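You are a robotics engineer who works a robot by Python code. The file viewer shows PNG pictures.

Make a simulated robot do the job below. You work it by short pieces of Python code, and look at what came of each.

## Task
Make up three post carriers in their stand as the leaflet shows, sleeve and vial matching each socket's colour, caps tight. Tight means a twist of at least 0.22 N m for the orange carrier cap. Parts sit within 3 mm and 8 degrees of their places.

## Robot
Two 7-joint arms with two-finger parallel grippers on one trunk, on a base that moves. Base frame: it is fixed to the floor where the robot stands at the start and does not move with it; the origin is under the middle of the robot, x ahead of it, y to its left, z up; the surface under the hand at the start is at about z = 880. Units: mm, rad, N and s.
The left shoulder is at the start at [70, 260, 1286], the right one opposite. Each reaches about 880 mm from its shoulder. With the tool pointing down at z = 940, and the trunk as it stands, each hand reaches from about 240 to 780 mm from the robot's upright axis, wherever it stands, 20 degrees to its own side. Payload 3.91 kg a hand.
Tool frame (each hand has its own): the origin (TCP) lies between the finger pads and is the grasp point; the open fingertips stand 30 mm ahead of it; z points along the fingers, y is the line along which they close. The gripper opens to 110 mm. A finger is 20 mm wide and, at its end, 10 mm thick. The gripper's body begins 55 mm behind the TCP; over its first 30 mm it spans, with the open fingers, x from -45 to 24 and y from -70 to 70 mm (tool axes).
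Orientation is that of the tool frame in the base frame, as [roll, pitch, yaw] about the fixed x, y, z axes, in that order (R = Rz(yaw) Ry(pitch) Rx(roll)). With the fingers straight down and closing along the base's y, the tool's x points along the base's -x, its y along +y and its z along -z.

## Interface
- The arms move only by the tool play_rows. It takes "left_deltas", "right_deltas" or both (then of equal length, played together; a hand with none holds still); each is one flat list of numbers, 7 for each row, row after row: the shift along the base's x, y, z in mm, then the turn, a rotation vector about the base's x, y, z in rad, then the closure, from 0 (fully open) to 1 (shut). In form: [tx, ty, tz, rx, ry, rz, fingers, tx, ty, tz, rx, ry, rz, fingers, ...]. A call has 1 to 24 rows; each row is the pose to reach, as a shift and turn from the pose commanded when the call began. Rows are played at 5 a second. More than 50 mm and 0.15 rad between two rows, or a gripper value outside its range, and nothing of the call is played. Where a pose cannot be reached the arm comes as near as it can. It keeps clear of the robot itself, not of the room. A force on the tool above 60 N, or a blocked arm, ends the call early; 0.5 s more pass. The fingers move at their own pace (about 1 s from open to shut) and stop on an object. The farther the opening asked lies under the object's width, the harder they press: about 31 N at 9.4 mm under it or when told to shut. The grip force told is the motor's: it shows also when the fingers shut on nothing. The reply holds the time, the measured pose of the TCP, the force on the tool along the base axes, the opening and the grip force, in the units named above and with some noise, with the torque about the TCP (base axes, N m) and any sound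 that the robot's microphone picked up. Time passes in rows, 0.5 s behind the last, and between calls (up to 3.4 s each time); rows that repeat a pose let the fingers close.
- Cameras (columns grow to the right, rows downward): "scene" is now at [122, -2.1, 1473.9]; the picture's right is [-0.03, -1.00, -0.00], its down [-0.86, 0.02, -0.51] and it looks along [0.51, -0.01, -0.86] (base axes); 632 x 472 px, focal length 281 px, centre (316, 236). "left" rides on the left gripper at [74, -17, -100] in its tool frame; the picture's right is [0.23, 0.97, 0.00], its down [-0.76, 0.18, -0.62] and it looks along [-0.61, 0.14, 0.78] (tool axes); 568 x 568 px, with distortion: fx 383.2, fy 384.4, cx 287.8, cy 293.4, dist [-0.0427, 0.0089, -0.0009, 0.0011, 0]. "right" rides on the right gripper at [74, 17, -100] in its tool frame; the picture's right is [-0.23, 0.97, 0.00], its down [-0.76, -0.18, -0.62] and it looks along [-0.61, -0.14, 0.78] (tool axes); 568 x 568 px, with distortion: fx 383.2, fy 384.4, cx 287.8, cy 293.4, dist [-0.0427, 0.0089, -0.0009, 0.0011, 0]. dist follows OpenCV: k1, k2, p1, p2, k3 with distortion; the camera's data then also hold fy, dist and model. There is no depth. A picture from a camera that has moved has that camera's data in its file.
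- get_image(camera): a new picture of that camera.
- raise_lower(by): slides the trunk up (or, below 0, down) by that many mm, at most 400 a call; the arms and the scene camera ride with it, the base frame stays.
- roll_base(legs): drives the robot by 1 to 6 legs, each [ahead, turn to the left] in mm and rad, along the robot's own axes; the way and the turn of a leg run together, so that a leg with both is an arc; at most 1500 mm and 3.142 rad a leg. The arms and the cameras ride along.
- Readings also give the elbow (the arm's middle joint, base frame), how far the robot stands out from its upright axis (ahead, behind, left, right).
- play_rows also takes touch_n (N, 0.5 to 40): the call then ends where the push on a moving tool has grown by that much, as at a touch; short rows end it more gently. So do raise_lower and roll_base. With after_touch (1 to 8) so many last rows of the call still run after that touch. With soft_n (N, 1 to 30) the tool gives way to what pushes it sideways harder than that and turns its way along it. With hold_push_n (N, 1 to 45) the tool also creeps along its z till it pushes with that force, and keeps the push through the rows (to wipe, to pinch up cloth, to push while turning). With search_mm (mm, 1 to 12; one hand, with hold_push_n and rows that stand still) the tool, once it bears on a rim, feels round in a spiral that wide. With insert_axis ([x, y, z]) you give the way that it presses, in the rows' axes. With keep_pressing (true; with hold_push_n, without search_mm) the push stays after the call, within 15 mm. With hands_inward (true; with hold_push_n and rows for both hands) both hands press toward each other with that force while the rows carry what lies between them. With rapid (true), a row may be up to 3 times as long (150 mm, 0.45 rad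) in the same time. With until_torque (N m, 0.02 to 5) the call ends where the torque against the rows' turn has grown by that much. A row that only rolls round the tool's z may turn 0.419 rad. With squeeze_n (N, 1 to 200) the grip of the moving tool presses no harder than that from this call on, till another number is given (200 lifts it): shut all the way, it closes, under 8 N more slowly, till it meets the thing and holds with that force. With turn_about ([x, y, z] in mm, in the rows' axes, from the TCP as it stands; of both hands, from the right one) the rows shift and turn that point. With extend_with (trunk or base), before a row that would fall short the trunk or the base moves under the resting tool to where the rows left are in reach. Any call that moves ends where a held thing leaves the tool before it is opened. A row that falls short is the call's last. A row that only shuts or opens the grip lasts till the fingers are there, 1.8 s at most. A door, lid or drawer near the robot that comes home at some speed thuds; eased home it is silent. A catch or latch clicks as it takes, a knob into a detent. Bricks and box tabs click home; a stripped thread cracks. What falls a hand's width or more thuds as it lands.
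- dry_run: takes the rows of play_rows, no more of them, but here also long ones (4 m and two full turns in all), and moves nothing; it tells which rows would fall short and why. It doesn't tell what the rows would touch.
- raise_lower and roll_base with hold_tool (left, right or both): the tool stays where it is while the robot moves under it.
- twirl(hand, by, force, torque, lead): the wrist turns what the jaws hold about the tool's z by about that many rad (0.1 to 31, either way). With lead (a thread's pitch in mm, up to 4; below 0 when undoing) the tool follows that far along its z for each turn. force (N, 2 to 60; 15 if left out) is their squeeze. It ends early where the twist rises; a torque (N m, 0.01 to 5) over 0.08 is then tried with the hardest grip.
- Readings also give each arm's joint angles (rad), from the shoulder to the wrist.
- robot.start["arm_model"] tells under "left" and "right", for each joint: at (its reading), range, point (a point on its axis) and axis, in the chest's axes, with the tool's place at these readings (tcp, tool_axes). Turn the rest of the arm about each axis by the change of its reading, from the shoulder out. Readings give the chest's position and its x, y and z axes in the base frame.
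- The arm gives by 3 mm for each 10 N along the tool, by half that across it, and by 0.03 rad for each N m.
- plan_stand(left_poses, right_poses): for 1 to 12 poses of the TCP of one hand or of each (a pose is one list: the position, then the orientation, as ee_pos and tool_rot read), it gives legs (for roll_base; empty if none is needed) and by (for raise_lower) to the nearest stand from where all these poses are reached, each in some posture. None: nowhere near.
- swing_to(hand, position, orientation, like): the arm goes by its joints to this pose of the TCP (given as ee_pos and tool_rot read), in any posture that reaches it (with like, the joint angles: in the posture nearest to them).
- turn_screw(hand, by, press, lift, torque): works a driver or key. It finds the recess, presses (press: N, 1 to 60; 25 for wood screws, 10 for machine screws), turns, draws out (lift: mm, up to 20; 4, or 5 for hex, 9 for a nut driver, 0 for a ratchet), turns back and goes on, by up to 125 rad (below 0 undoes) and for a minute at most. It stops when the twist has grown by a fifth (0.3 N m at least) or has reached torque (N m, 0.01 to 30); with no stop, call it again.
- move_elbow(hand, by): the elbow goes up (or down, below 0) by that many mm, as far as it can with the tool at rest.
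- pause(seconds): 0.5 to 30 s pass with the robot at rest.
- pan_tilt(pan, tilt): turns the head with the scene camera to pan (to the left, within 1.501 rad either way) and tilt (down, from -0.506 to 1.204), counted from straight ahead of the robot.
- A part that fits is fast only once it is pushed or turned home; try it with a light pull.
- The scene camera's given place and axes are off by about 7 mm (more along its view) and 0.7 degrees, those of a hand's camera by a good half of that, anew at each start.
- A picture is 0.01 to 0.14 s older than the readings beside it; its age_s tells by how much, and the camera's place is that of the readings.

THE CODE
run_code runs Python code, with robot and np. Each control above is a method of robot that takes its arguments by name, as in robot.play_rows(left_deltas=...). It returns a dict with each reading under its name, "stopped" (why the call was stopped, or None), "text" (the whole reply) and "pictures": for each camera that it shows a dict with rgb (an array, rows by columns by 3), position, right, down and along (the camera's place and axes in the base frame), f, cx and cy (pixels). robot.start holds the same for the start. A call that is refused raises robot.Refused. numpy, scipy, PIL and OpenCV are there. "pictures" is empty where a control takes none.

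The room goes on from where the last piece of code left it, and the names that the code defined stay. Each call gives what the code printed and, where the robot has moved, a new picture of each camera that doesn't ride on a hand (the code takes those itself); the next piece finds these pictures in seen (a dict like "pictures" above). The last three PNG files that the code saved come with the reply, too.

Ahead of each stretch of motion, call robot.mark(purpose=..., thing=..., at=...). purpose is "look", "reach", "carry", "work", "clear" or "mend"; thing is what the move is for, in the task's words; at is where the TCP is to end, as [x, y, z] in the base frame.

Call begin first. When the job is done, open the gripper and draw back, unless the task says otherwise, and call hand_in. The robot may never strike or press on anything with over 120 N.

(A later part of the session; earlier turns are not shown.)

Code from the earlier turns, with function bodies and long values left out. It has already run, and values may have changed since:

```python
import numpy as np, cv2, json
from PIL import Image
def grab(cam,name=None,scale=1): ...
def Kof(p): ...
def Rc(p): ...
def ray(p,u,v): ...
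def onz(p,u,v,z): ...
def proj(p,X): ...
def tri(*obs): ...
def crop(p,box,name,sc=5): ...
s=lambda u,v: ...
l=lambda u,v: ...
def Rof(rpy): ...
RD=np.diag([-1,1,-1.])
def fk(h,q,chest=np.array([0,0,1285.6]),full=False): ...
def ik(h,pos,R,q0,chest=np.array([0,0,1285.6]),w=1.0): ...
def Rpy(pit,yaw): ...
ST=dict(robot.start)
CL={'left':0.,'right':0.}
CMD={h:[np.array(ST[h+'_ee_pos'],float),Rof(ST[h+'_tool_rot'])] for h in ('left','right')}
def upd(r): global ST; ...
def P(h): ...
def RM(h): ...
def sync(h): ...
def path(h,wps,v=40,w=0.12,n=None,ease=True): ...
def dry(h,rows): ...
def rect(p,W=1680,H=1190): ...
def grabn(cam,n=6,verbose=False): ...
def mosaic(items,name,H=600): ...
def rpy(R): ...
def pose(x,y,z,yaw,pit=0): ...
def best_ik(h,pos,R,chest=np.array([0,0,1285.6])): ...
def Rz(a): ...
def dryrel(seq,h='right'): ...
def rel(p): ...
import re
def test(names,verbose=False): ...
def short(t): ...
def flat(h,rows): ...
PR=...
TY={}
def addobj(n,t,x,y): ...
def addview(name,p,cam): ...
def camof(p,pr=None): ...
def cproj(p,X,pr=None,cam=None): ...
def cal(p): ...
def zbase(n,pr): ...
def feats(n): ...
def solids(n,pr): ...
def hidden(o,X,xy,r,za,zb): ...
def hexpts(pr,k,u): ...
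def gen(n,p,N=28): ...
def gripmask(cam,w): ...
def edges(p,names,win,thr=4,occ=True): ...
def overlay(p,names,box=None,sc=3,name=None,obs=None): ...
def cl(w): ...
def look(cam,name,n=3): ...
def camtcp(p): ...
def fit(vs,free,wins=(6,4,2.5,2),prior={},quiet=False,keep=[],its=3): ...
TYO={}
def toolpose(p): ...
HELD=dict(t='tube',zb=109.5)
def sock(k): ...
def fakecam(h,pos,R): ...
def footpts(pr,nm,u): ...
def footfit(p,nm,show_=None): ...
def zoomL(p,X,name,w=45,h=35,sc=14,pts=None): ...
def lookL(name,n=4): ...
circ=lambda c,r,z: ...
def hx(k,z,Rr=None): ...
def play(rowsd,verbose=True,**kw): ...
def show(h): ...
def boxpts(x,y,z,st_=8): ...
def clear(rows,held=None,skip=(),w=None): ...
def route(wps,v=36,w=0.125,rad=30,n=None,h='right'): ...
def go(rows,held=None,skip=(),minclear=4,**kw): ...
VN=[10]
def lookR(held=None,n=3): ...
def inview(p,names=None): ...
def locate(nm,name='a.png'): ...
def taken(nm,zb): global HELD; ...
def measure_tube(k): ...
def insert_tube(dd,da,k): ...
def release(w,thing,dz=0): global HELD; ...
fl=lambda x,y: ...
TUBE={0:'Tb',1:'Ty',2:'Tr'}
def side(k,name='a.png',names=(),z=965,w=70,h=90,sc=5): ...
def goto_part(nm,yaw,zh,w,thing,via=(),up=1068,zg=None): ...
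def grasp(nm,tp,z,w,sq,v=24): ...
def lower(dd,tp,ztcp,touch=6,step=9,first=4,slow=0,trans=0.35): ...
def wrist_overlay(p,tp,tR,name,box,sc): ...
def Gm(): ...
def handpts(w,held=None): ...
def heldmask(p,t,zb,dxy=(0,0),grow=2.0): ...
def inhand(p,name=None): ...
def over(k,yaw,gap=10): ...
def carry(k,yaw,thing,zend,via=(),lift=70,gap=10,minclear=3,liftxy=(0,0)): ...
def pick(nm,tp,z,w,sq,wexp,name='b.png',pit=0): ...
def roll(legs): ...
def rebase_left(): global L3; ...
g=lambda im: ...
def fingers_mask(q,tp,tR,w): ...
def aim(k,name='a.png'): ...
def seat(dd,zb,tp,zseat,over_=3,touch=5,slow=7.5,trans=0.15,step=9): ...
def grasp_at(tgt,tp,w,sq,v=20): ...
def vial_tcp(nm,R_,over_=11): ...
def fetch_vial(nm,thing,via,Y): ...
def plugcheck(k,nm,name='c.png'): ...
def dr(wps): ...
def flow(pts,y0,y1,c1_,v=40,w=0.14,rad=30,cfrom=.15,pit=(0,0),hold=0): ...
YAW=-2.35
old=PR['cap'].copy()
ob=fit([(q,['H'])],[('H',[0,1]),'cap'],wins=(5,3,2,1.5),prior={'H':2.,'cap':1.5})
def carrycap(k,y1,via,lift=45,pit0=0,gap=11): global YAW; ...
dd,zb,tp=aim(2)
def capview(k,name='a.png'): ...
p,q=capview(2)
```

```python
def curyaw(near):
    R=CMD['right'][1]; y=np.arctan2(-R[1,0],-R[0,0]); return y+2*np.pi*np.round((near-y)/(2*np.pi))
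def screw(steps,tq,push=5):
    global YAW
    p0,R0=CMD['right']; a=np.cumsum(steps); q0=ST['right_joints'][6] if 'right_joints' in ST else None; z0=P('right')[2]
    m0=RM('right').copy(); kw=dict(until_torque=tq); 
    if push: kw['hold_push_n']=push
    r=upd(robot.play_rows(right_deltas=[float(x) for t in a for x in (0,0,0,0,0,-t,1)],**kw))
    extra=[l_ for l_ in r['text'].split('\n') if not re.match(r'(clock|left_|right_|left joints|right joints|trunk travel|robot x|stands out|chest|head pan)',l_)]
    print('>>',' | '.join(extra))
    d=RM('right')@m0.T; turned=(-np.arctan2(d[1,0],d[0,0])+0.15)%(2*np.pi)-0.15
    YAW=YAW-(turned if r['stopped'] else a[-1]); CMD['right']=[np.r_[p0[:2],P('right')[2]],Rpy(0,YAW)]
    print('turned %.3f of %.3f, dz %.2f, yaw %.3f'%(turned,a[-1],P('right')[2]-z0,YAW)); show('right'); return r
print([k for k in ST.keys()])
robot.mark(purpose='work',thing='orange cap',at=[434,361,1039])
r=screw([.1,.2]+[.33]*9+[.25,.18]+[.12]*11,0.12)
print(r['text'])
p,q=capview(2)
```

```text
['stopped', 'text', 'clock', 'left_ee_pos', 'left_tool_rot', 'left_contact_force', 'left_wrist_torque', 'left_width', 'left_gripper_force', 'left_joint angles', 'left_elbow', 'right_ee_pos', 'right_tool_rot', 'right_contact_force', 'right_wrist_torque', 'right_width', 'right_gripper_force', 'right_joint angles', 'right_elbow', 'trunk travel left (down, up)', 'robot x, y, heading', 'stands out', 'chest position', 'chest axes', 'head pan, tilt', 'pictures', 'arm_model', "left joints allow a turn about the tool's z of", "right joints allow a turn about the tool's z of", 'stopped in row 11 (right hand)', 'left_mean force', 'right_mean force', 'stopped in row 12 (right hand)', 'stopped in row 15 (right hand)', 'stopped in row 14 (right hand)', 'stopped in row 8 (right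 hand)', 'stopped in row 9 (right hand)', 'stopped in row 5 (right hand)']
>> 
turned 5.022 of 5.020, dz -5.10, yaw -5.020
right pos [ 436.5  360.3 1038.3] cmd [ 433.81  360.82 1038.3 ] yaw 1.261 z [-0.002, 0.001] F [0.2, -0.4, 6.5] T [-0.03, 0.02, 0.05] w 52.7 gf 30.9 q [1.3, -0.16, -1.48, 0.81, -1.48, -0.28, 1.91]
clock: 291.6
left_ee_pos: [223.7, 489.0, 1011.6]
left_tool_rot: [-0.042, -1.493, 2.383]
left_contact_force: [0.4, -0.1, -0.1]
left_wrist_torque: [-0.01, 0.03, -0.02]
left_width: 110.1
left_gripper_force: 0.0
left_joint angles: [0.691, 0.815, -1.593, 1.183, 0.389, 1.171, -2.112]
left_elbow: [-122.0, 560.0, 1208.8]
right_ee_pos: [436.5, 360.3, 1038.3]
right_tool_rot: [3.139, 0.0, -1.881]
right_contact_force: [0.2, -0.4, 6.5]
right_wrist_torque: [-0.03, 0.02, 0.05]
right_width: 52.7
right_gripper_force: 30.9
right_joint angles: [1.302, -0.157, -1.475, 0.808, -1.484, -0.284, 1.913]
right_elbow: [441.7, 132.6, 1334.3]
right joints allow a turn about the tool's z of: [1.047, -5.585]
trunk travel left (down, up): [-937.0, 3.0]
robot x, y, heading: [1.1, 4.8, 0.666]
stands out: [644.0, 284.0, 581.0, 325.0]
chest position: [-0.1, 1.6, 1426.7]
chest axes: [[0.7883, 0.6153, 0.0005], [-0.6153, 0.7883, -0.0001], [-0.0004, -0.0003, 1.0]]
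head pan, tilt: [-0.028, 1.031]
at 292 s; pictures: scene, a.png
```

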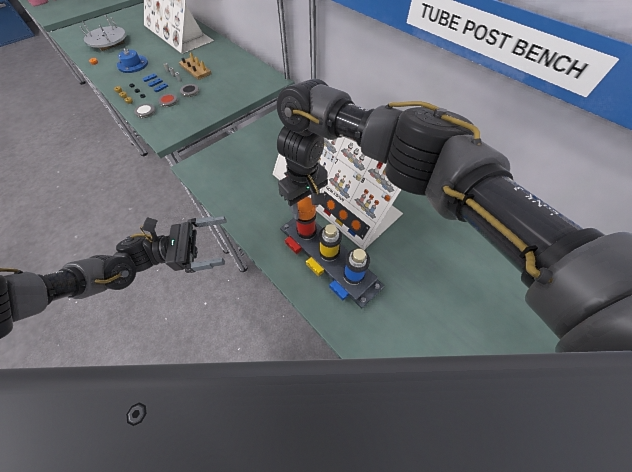

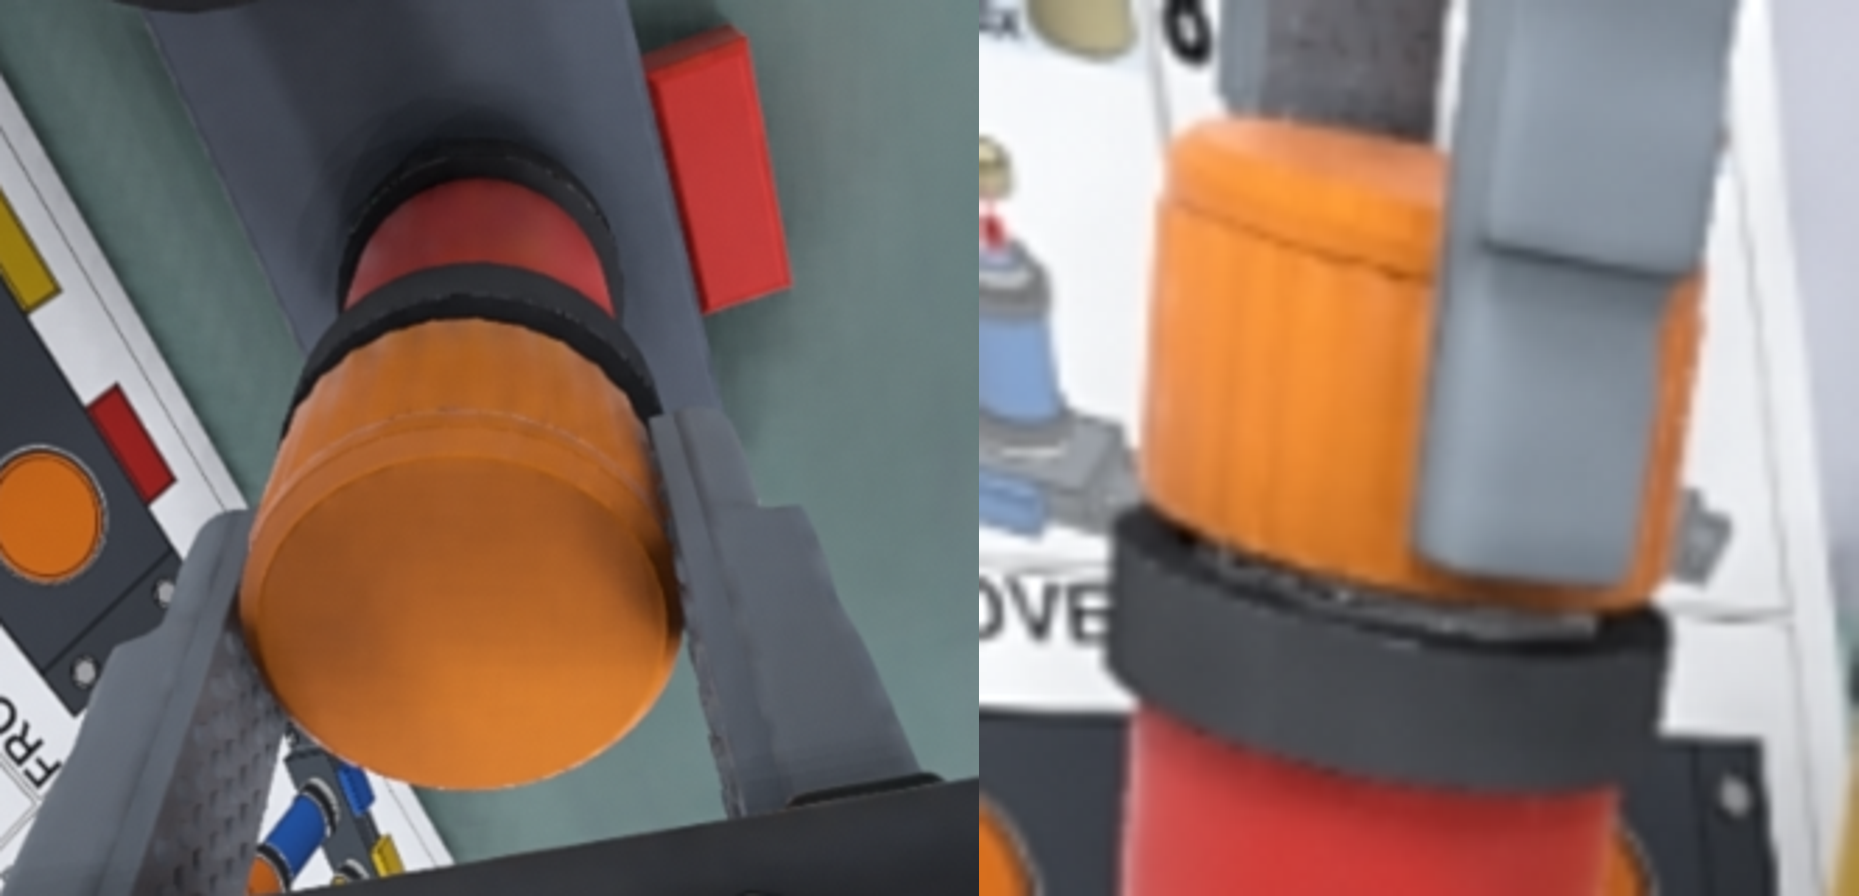

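```python
r=screw([.06]+[.1]*9,0.12)
print([l for l in r['text'].split('\n') if 'right' in l])
p,q=capview(2)
```

```text
>> 
turned 0.961 of 0.960, dz -0.40, yaw -5.980
right pos [ 436.7  360.  1037.9] cmd [ 433.81  360.82 1037.9 ] yaw 0.300 z [0.001, 0.002] F [0.9, -1.2, 5.2] T [0.01, 0.1, 0.06] w 52.7 gf 30.8 q [1.3, -0.15, -1.47, 0.82, -1.48, -0.29, 2.88]
['right_ee_pos: [436.7, 360.0, 1037.9]', 'right_tool_rot: [3.14, 0.002, -2.842]', 'right_contact_force: [0.9, -1.2, 5.2]', 'right_wrist_torque: [0.01, 0.1, 0.06]', 'right_width: 52.7', 'right_gripper_force: 30.8', 'right_joint angles: [1.299, -0.152, -1.471, 0.819, -1.484, -0.293, 2.876]', 'right_elbow: [444.0, 131.1, 1329.1]', "right joints allow a turn about the tool's z of: [0.0, -6.283]"]
at 294 s; pictures: scene, a.png
```

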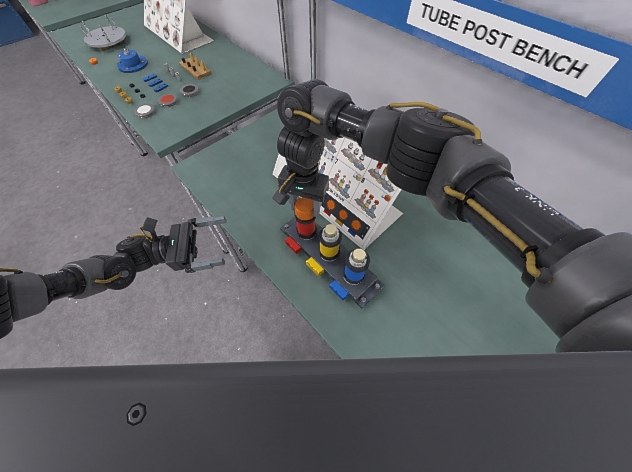

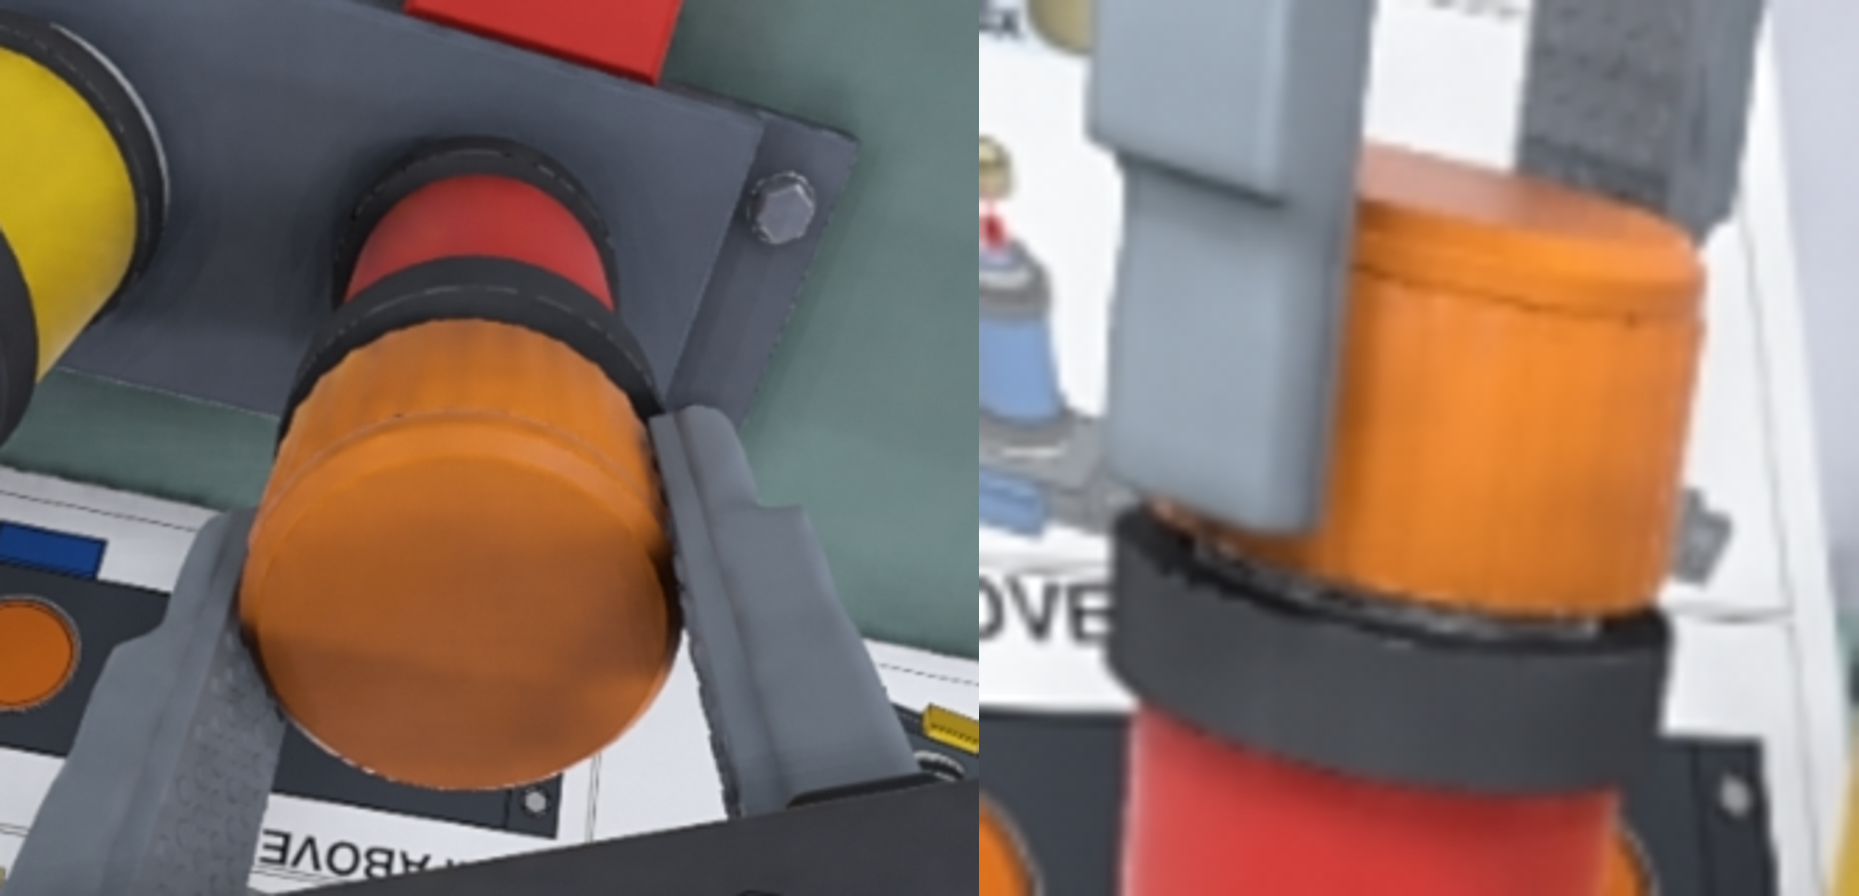

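```python
def rewind(back,w=66,dz=1.0):
    global YAW
    n=int(np.ceil(back/0.41)); a=np.linspace(0,back,n+1)[1:]
    d=[0,0,dz,0,0,0,cl(w)]
    for t in a: d+=[0,0,dz,0,0,t,cl(w)]
    d+=[0,0,dz,0,0,back,1]
    r=upd(robot.play_rows(right_deltas=[float(x) for x in d],squeeze_n=30)); print(r['stopped'])
    YAW+=back; CMD['right']=[np.r_[CMD['right'][0][:2],P('right')[2]],Rpy(0,YAW)]; CL['right']=1; show('right'); return r
r=rewind(4.05)
assert not r['stopped'] and abs(r['right_width']-52.7)<1.5
r=screw([.08]+[.15]*23,0.12)
print([l for l in r['text'].split('\n') if 'right' in l])
p,q=capview(2)
```

```text
None
right pos [ 435.   362.6 1039.5] cmd [ 433.81  360.82 1039.5 ] yaw -1.928 z [0.0, -0.004] F [0.1, -0.4, 0.4] T [0.0, 0.06, 0.0] w 52.7 gf 31.6 q [1.58, -0.21, -2.19, 1.05, -1.03, 0.3, -0.78]
>> 
turned 3.529 of 3.530, dz -2.70, yaw -5.460
right pos [ 435.4  361.1 1036.8] cmd [ 433.81  360.82 1036.8 ] yaw 0.827 z [-0.0, -0.005] F [-0.2, -2.1, 3.4] T [-0.21, -0.05, 0.04] w 52.7 gf 31.0 q [1.3, -0.16, -1.47, 0.8, -1.49, -0.29, 2.35]
['right_ee_pos: [435.4, 361.1, 1036.8]', 'right_tool_rot: [-3.138, -0.004, -2.315]', 'right_contact_force: [-0.2, -2.1, 3.4]', 'right_wrist_torque: [-0.21, -0.05, 0.04]', 'right_width: 52.7', 'right_gripper_force: 31.0', 'right_joint angles: [1.299, -0.161, -1.471, 0.803, -1.487, -0.29, 2.347]', 'right_elbow: [440.5, 132.0, 1329.0]', "right joints allow a turn about the tool's z of: [0.524, -5.934]"]
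at 304 s; pictures: scene, a.png
```

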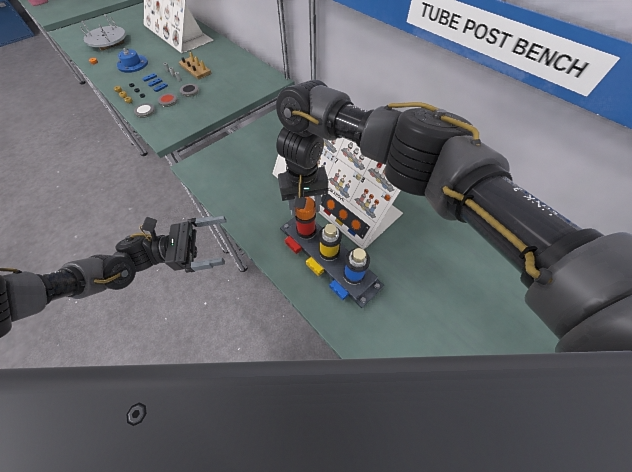

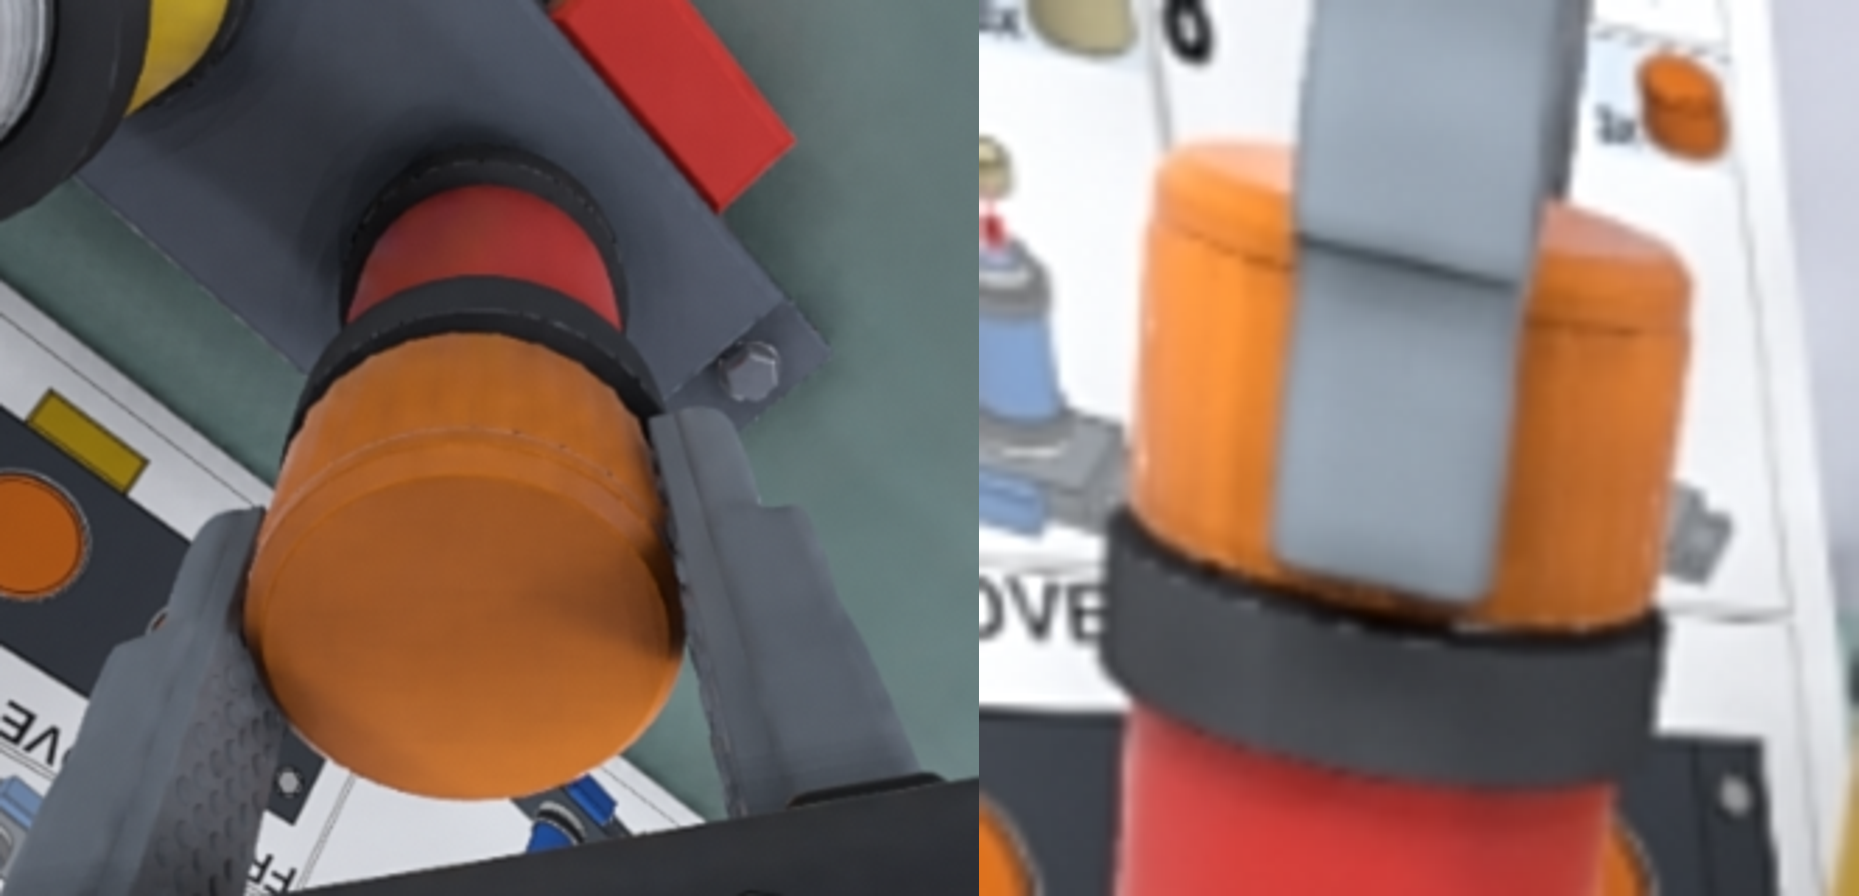

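```python
r=screw([.06]+[.088]*5,0.12)
print([l for l in r['text'].split('\n') if 'right' in l])
p,q=capview(2)
```

```text
>> 
turned 0.503 of 0.500, dz -0.30, yaw -5.960
right pos [ 435.1  361.  1036.5] cmd [ 433.81  360.82 1036.5 ] yaw 0.324 z [-0.0, -0.005] F [-1.1, -1.9, 4.5] T [-0.18, -0.03, 0.04] w 52.7 gf 31.5 q [1.3, -0.16, -1.47, 0.8, -1.49, -0.29, 2.85]
['right_ee_pos: [435.1, 361.0, 1036.5]', 'right_tool_rot: [-3.137, -0.002, -2.818]', 'right_contact_force: [-1.1, -1.9, 4.5]', 'right_wrist_torque: [-0.18, -0.03, 0.04]', 'right_width: 52.7', 'right_gripper_force: 31.5', 'right_joint angles: [1.297, -0.159, -1.47, 0.805, -1.487, -0.293, 2.848]', 'right_elbow: [440.1, 130.9, 1327.8]', "right joints allow a turn about the tool's z of: [0.0, -6.283]"]
at 305 s; pictures: scene, a.png
```

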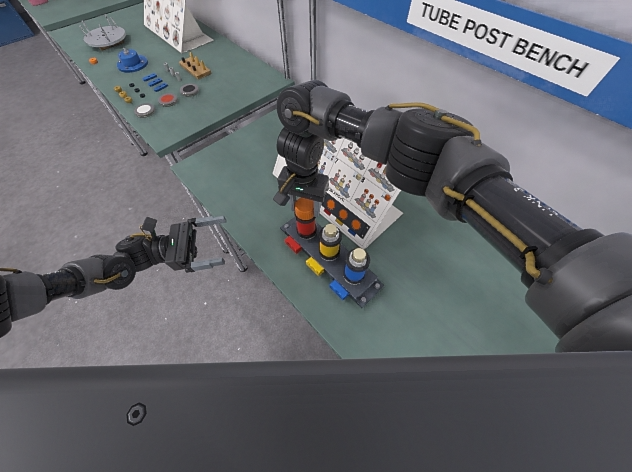

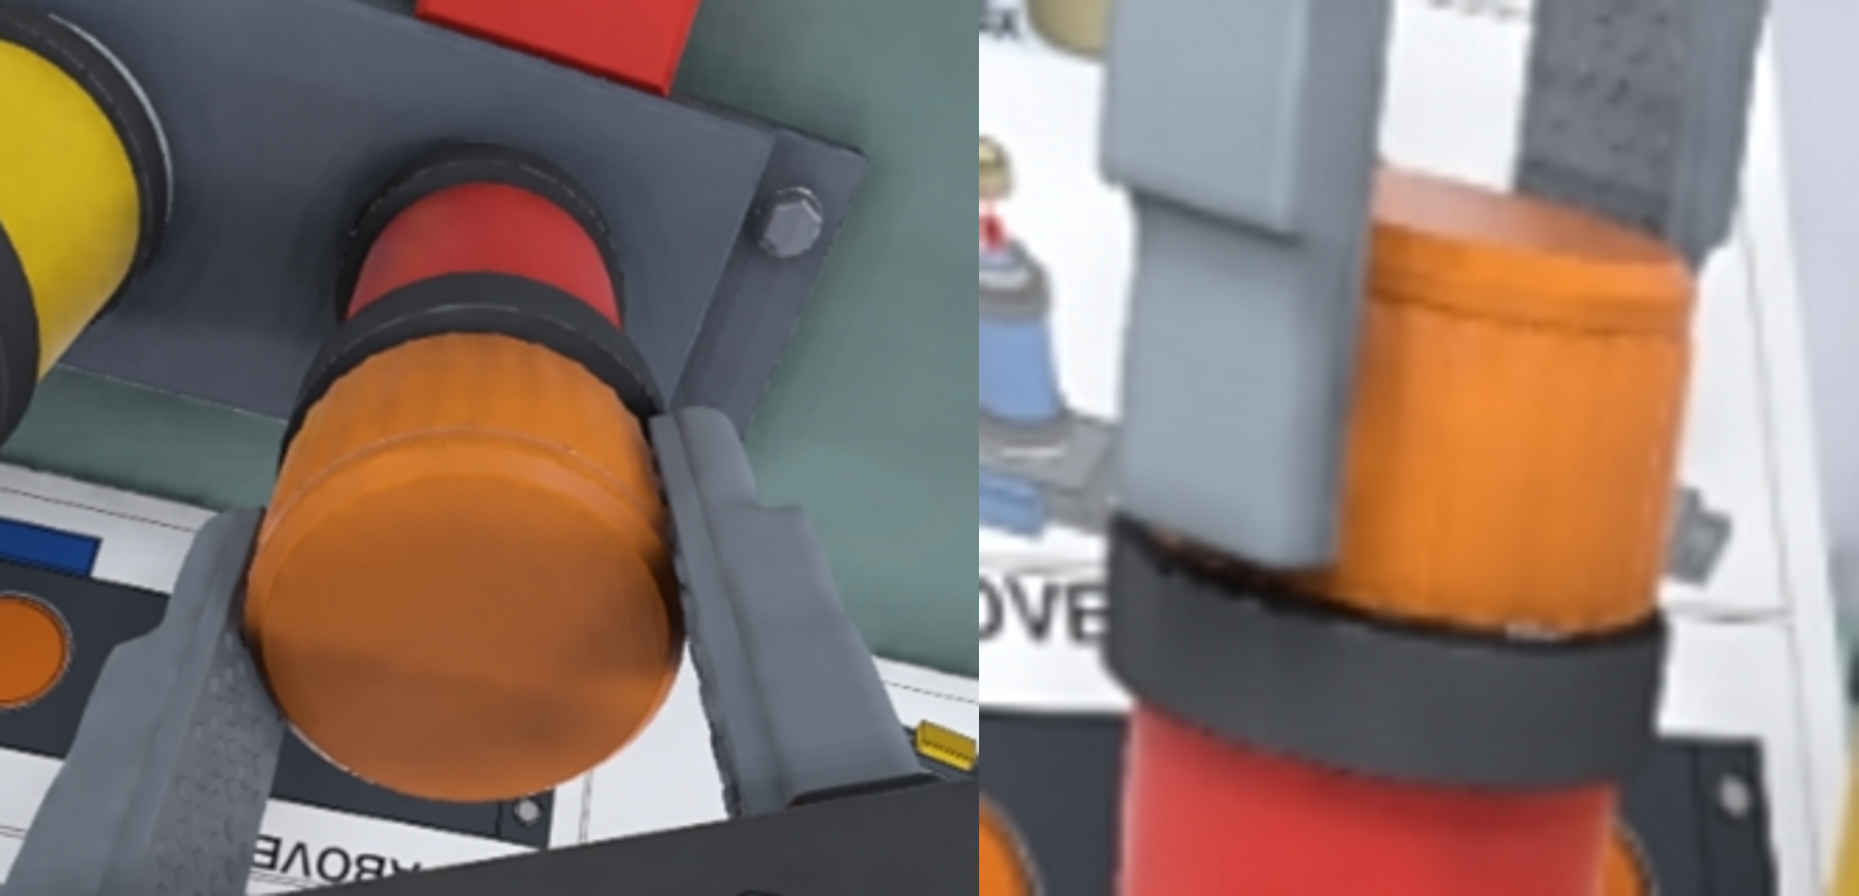

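```python
r=rewind(3.68,dz=2.0)
assert not r['stopped'] and abs(r['right_width']-52.7)<1.5
r=screw([.08]+[.14]*23,0.12)
print([l for l in r['text'].split('\n') if 'right' in l])
p,q=capview(2)
```

```text
None
right pos [ 434.8  362.5 1036.6] cmd [ 433.81  360.82 1036.6 ] yaw -2.285 z [-0.004, -0.004] F [-0.9, -0.3, -0.6] T [-0.02, 0.12, 0.01] w 53.1 gf 30.7 q [1.57, -0.21, -2.18, 1.05, -1.02, 0.29, -0.43]
>> stopped in row 22 (right hand): the torque grew by the amount asked; the commanded pose is now the measured one
turned 2.674 of 3.300, dz -1.60, yaw -4.954
right pos [ 436.2  362.3 1035. ] cmd [ 433.81  360.82 1035.  ] yaw 1.325 z [0.001, -0.003] F [0.0, -0.7, 0.3] T [0.02, 0.02, -0.13] w 53.1 gf 30.7 q [1.32, -0.16, -1.56, 0.82, -1.44, -0.22, 1.87]
['right_ee_pos: [436.2, 362.3, 1035.0]', 'right_tool_rot: [-3.14, -0.003, -1.817]', 'right_contact_force: [0.0, -0.7, 0.3]', 'right_wrist_torque: [0.02, 0.02, -0.13]', 'right_width: 53.1', 'right_gripper_force: 30.7', 'right_joint angles: [1.323, -0.159, -1.557, 0.819, -1.445, -0.215, 1.871]', 'right_elbow: [441.8, 136.8, 1335.7]', "right joints allow a turn about the tool's z of: [1.047, -5.411]", 'stopped in row 22 (right hand): the torque grew by the amount asked; the commanded pose is now the measured one']
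at 314 s; pictures: scene, a.png
```

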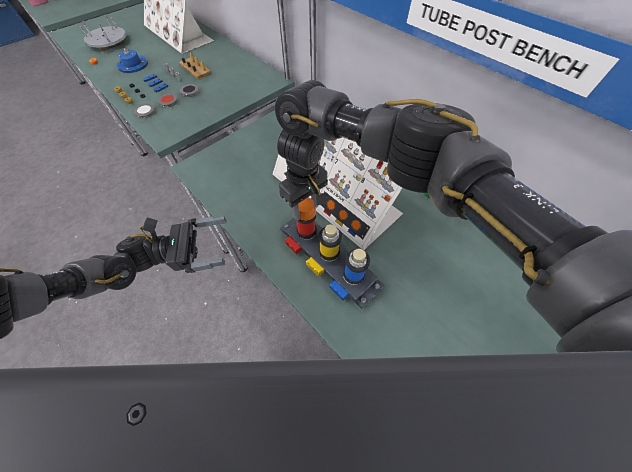

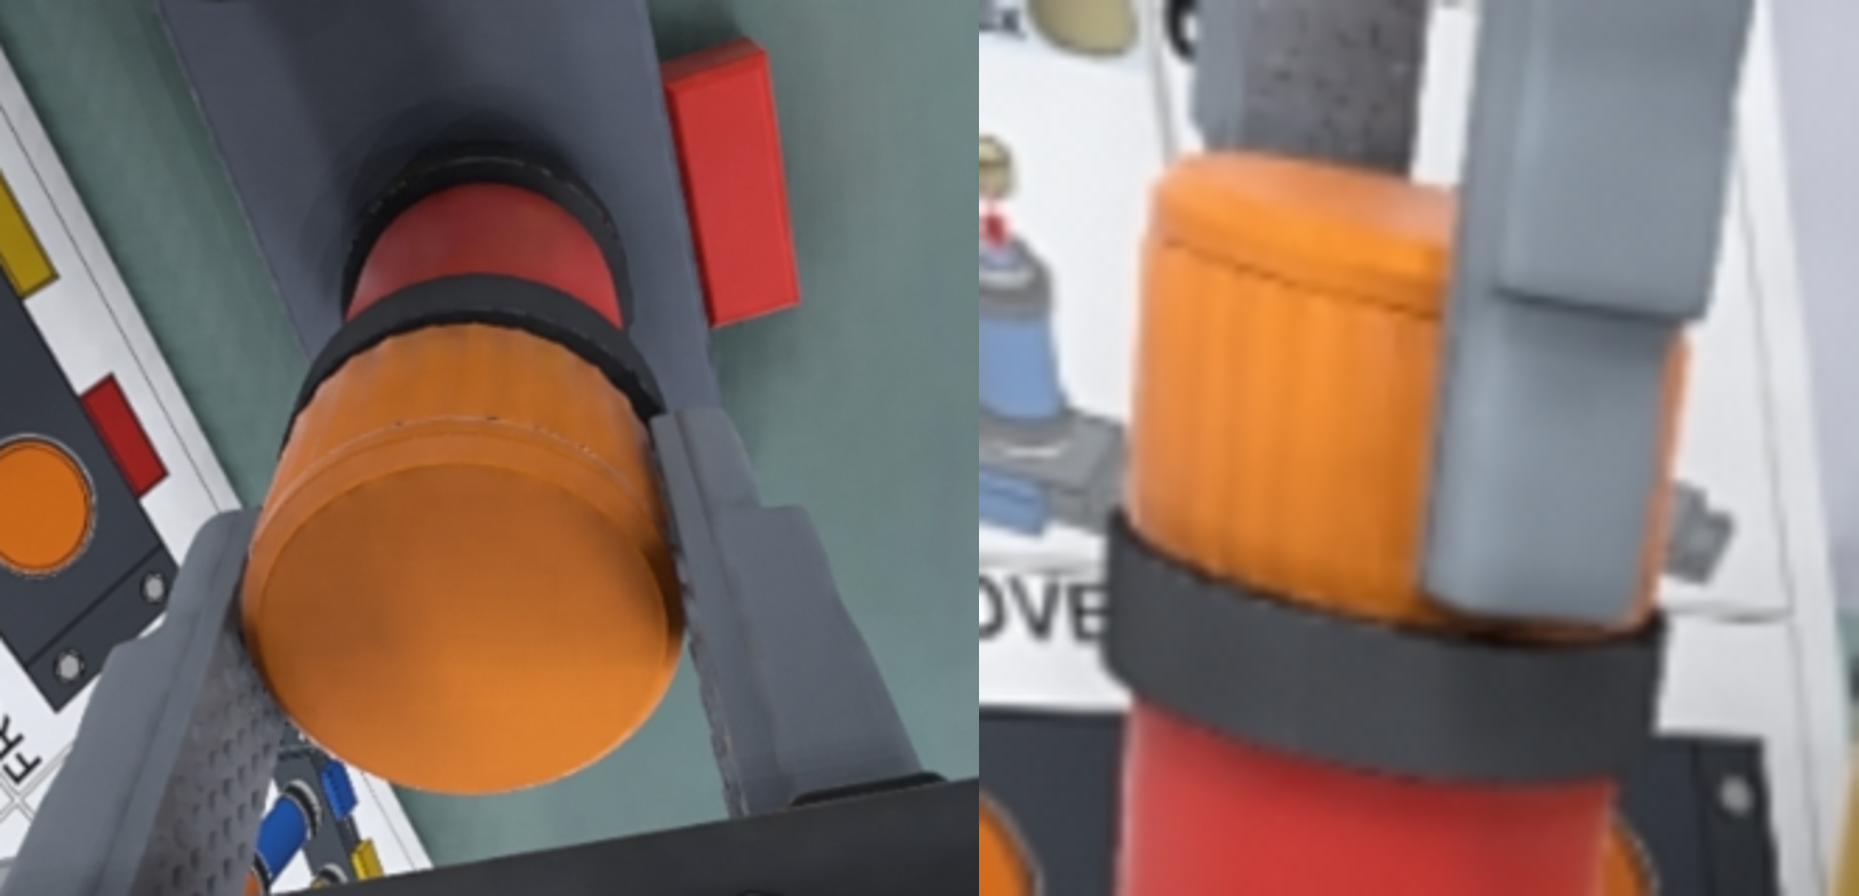

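```python
sync('right'); print(CMD['right'][0])
r=screw([.02]*4,0.6,push=0)
r=robot.pause(seconds=0.5) if False else r
print(r['right_wrist_torque'])
```

```text
[ 436.2  362.3 1035. ]
>> 
turned 0.071 of 0.080, dz 0.00, yaw -5.034
right pos [ 435.9  362.8 1035. ] cmd [ 436.2  362.3 1035. ] yaw 1.254 z [-0.002, -0.005] F [0.6, -1.6, -0.4] T [-0.05, 0.02, 0.03] w 53.1 gf 30.6 q [1.36, -0.16, -1.65, 0.85, -1.4, -0.13, 1.99]
[-0.05, 0.02, 0.03]
at 315 s; pictures: scene
```

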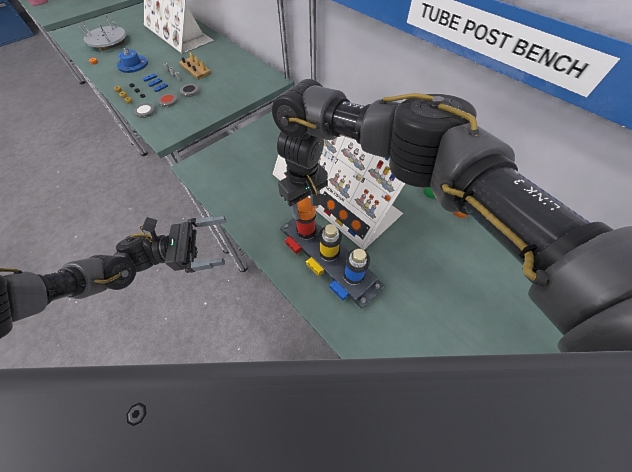

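```python
r=screw([.025]*5,0.45,push=0)
print(r['right_wrist_torque'])
```

```text
>> stopped in row 5 (right hand): the torque grew by the amount asked; the commanded pose is now the measured one
turned 0.054 of 0.125, dz -0.10, yaw -5.088
right pos [ 435.8  362.2 1034.9] cmd [ 436.2  362.3 1034.9] yaw 1.200 z [0.003, -0.004] F [-1.0, -0.5, -0.1] T [-0.05, 0.03, 0.05] w 53.1 gf 30.8 q [1.39, -0.16, -1.73, 0.88, -1.36, -0.06, 2.09]
[-0.05, 0.03, 0.05]
at 316 s; pictures: scene
```

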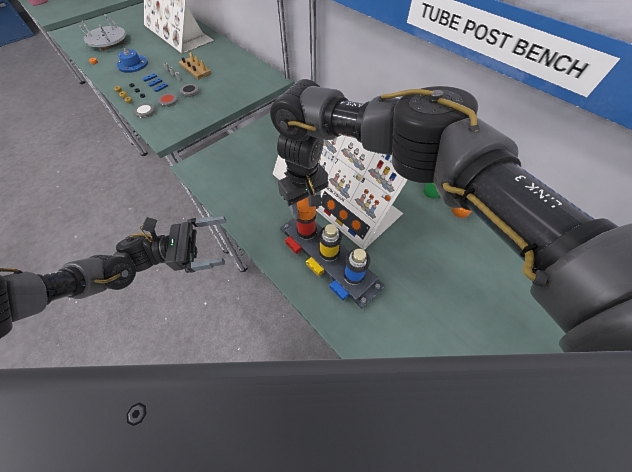

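```python
print(r['text'])
TYO['Pr']=TY.pop('Pr'); TY['Cr']='cap'; PR['Cr']=np.r_[PR['Tr'][:2],1000.8]
CMD['right']=[P('right').copy(),RM('right').copy()]; sync('right'); print(CMD['right'],YAW)
p0=CMD['right'][0]; t=PR['c2']
CLs=CL['right']; CL['right']=cl(68)
for y1 in (-2.3,-2.7):
  for via in ([(415,100,1085),(410,-120,1030),(345,-255,990)],[(405,100,1085),(370,-120,1020),(310,-245,990)],[(420,100,1085),(440,-120,1030),(390,-275,985)]):
    rows=flow([(*p0[:2],1088),*via,(*t,962)],YAW,y1,cl(76),v=46,w=.148)
    sub=rows[1::2]+[rows[-1],(rows[-1][0]-[0,0,47],rows[-1][1],rows[-1][2])]
    print(y1,len(rows),clear(rows),dry('right',sub))
CL['right']=CLs
```

```text
clock: 316.1
left_ee_pos: [224.0, 488.9, 1012.0]
left_tool_rot: [-0.029, -1.493, 2.371]
left_contact_force: [-0.5, 0.7, 0.4]
left_wrist_torque: [0.01, -0.02, -0.02]
left_width: 110.1
left_gripper_force: 0.1
left_joint angles: [0.691, 0.817, -1.593, 1.185, 0.387, 1.169, -2.114]
left_elbow: [-120.9, 560.9, 1208.3]
right_ee_pos: [435.8, 362.2, 1034.9]
right_tool_rot: [-3.137, -0.003, -1.942]
right_contact_force: [-1.0, -0.5, -0.1]
right_wrist_torque: [-0.05, 0.03, 0.05]
right_width: 53.1
right_gripper_force: 30.8
right_joint angles: [1.388, -0.161, -1.731, 0.883, -1.361, -0.061, 2.089]
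right_elbow: [443.7, 136.7, 1351.9]
right joints allow a turn about the tool's z of: [0.873, -5.585]
trunk travel left (down, up): [-937.0, 3.0]
robot x, y, heading: [1.1, 4.8, 0.666]
stands out: [625.0, 284.0, 581.0, 325.0]
chest position: [-0.5, 3.2, 1426.7]
chest axes: [[0.7883, 0.6154, -0.0002], [-0.6154, 0.7883, -0.0002], [0.0, 0.0003, 1.0]]
head pan, tilt: [-0.028, 1.031]
stopped in row 5 (right hand): the torque grew by the amount asked; the commanded pose is now the measured one
[array([ 435.8,  362.2, 1034.9]), array([[-0.36, -0.93,  0.  ],
       [-0.93,  0.36, -0.  ],
       [ 0.  , -0.  , -1.  ]])] -5.088000696841485
-2.3 22 {'Cr': (4.8, 0), 'Tr': (11.2, 0), 'Ur': (14.0, 0), 'c2': (24.2, 21)} right hand would fall short: row 8, 9 (row 8: joint 3, 4 at its end (1 is at the shoulder); short by 72.0 mm and 0.244 rad; another posture of the arm reaches the last pose; with extend_with the robot looks for a place from which the rows are in reach)
-2.3 22 {'Cr': (4.8, 0), 'Tr': (11.2, 0), 'Ur': (13.7, 0), 'c2': (24.2, 21)} right hand would fall short: row 7, 8, 9, 10, 11, 12, 13 (row 7: joint 3, 4 at its end (1 is at the shoulder); short by 58.0 mm and 0.209 rad; another posture of the arm reaches the last pose; with extend_with the robot looks for a place from which the rows are in reach)
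-2.3 22 {'Cr': (4.8, 0), 'Tr': (11.3, 0), 'Ur': (14.6, 0), 'c2': (23.9, 20)} every row is in reach
-2.7 20 {'Cr': (4.8, 0), 'Tr': (11.4, 0), 'Ur': (15.1, 0), 'c2': (24.2, 19)} right hand would fall short: row 7, 8, 9 (row 7: joint 3, 4 at its end (1 is at the shoulder); short by 68.0 mm and 0.209 rad; another posture of the arm reaches the last pose; with extend_with the robot looks for a place from which the rows are in reach)
-2.7 19 {'Cr': (4.8, 0), 'Tr': (11.4, 0), 'Ur': (15.3, 0), 'c2': (24.2, 18)} right hand would fall short: row 6, 7, 8, 9, 10, 11 (row 6: joint 3, 4 at its end (1 is at the shoulder); short by 64.0 mm and 0.192 rad; another posture of the arm reaches the last pose; with extend_with the robot looks for a place from which the rows are in reach)
-2.7 21 {'Cr': (4.8, 0), 'Tr': (11.4, 0), 'Ur': (15.2, 0), 'c2': (24.2, 20)} every row is in reach
at 316 s; pictures: scene
```

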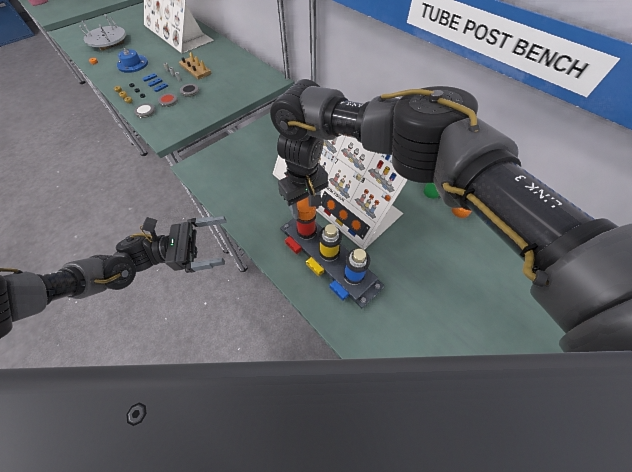

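```python
CLs=CL['right']; CL['right']=cl(72)
rows=flow([(*p0[:2],1092),(428,100,1085),(455,-120,1022),(400,-278,976),(*t,957)],YAW,-2.4,cl(76),v=46,w=.148)
chk=[(a+[0,0,8],b,c) for a,b,c in rows[1::2]+[rows[-1]]]
print(len(rows),dry('right',chk)); print(dry('right',rows)); CL['right']=CLs
assert 'short' not in dry('right',rows)
release(72,'orange cap')
robot.mark(purpose='reach',thing='orange cap',at=[*PR['c2'].round().tolist(),915])
go(rows); YAW=-2.4
p,tp,ok=locate('c2','c.png'); print(ok)
```

```text
22 every row is in reach
every row is in reach
22 rows; clear {'Cr': (6.8, 0), 'Tr': (13.3, 0), 'Ur': (15.3, 0), 'c2': (18.7, 20)} | every row is in reach
right pos [ 281.7 -271.   957. ] cmd [ 281.88 -269.71  957.  ] yaw -2.403 z [-0.001, -0.003] F [0.0, 0.4, -0.5] T [0.0, 0.0, 0.03] w 76.4 gf 0.0 q [0.37, 1.4, -2.15, 2.42, 0.37, -0.98, -1.86]
c2 [ 281.52 -269.32] moved [-0.36  0.38] edge pts 54 med 0.21 | tool [ 281.43 -271.21  958.53] cmd-tool [ 0.45  1.5  -1.53] tilt [-1.2 -1.6]
True
at 321 s; pictures: scene, c.png
```

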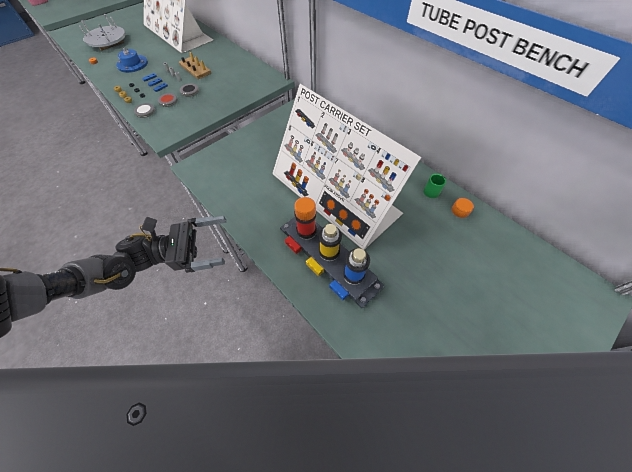

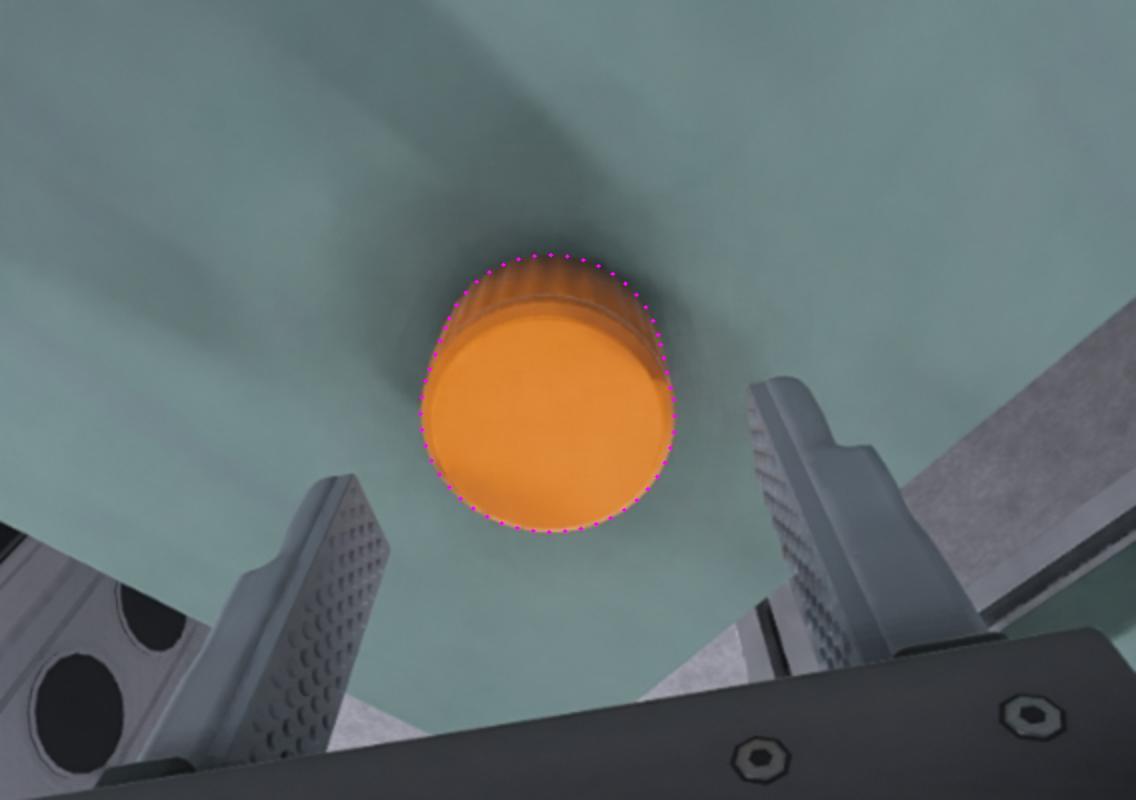

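```python
h=pick('c2',tp,915.6,70,30,54,'b.png'); print(h,HELD, RM('right')[:,2])
p0=CMD['right'][0]; y1=0.25; tg=over(1,y1,11)
for via in ([(400,-278,968),(455,-120,1022),(428,90,1092)],):
    back=(np.array(via[-1])-tg)[:2]; back/=np.linalg.norm(back)
    rows=flow([p0+[0,0,32],*via,tg+np.r_[back*30,40],tg+[0,0,24],tg],YAW,y1,1.,v=46,w=.148)
    print(len(rows),clear(rows,HELD),dry('right',rows))
```

```text
clear {'table': (4.8, 3), 'c2': (7.3, 3)}
right pos [ 281.6 -268.8  916.2] cmd [ 281.63 -268.95  914.83] yaw -2.404 z [0.001, -0.003] F [0.2, -0.1, 0.1] T [0.02, -0.01, 0.03] w 52.8 gf 31.0 q [0.37, 1.31, -2.14, 2.3, 0.31, -0.96, -1.76]
in hand [ 0.95  0.13 37.37] pts 34 med 0.18
[ 0.95  0.13 37.37] {'t': 'cap', 'zb': np.float64(37.37196290335173), 'nm': 'c2', 'pit': 0, 'dxy': array([0.95, 0.13])} [ 0. -0. -1.]
21 {'table': (6.8, 0), 'Py': (11.6, 20), 'Ty': (12.2, 20), 'Uy': (24.1, 20)} every row is in reach
at 323 s; pictures: scene, b.png
```

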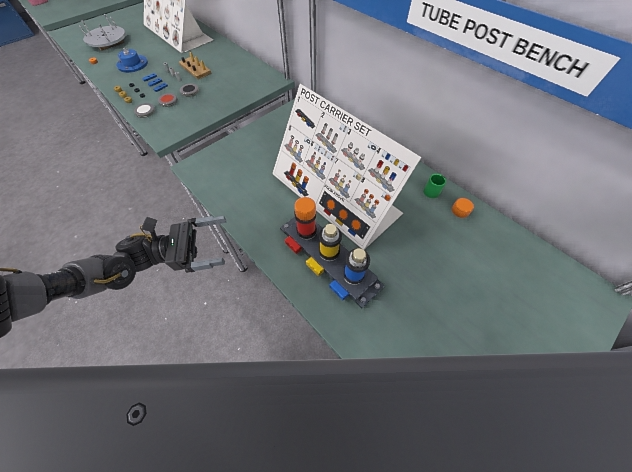

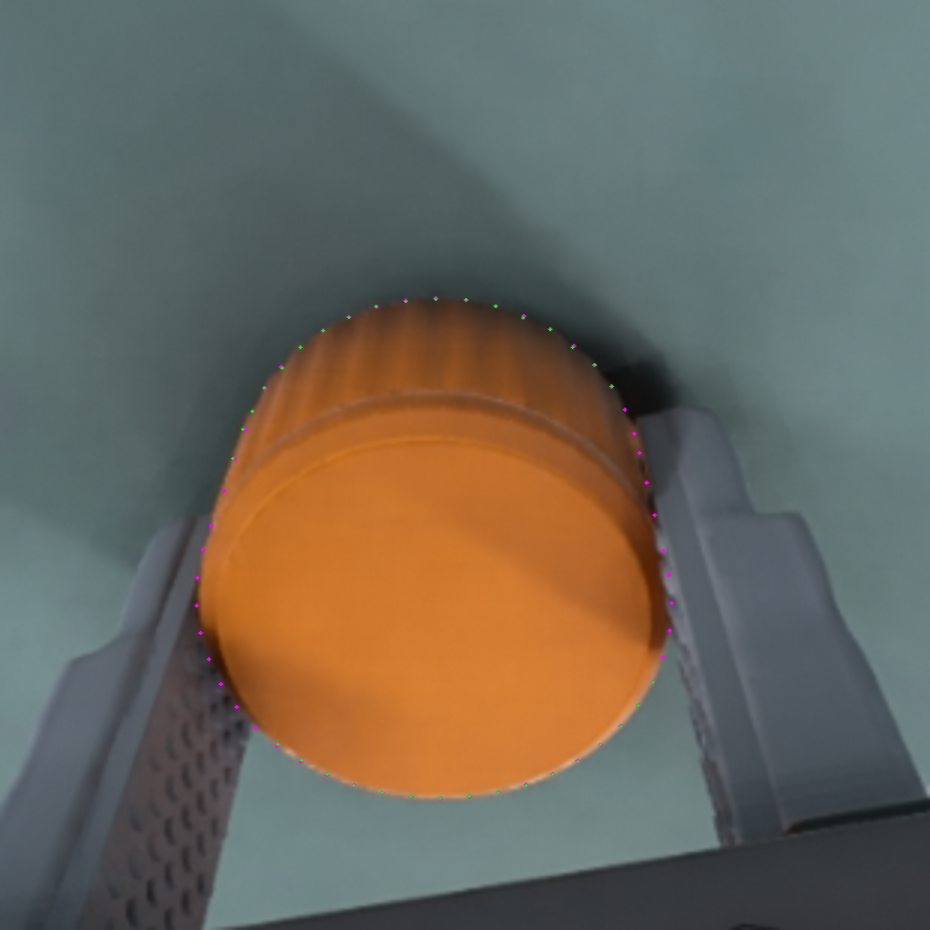

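```python
robot.mark(purpose='carry',thing='orange cap',at=[417,267,1044])
go(rows,HELD); YAW=y1
dd,zb,tp=aim(1)
```

```text
21 rows; clear {'table': (6.8, 0), 'Py': (11.6, 20), 'Ty': (12.2, 20), 'Uy': (24.1, 20)} | every row is in reach
right pos [ 419.3  268.4 1062. ] cmd [ 417.76  267.18 1061.47] yaw 0.248 z [-0.004, 0.002] F [-0.6, -0.1, -0.6] T [0.02, -0.03, 0.03] w 52.7 gf 30.9 q [1.59, 0.08, -1.99, 1.6, -1.15, 0.01, -2.78]
in hand [ 1.57  0.19 37.01] pts 35 med 0.3
tube [416.2  267.39 890.3 ] | part [ 416.5   267.01 1024.16] (hand camera alone [ 416.58  267.37 1023.09] ) | shift [-0.3   0.38] cmd-tool [-0.47  0.07  0.38] tilt [-4.5  2.5]
at 328 s; pictures: scene, a.png
```

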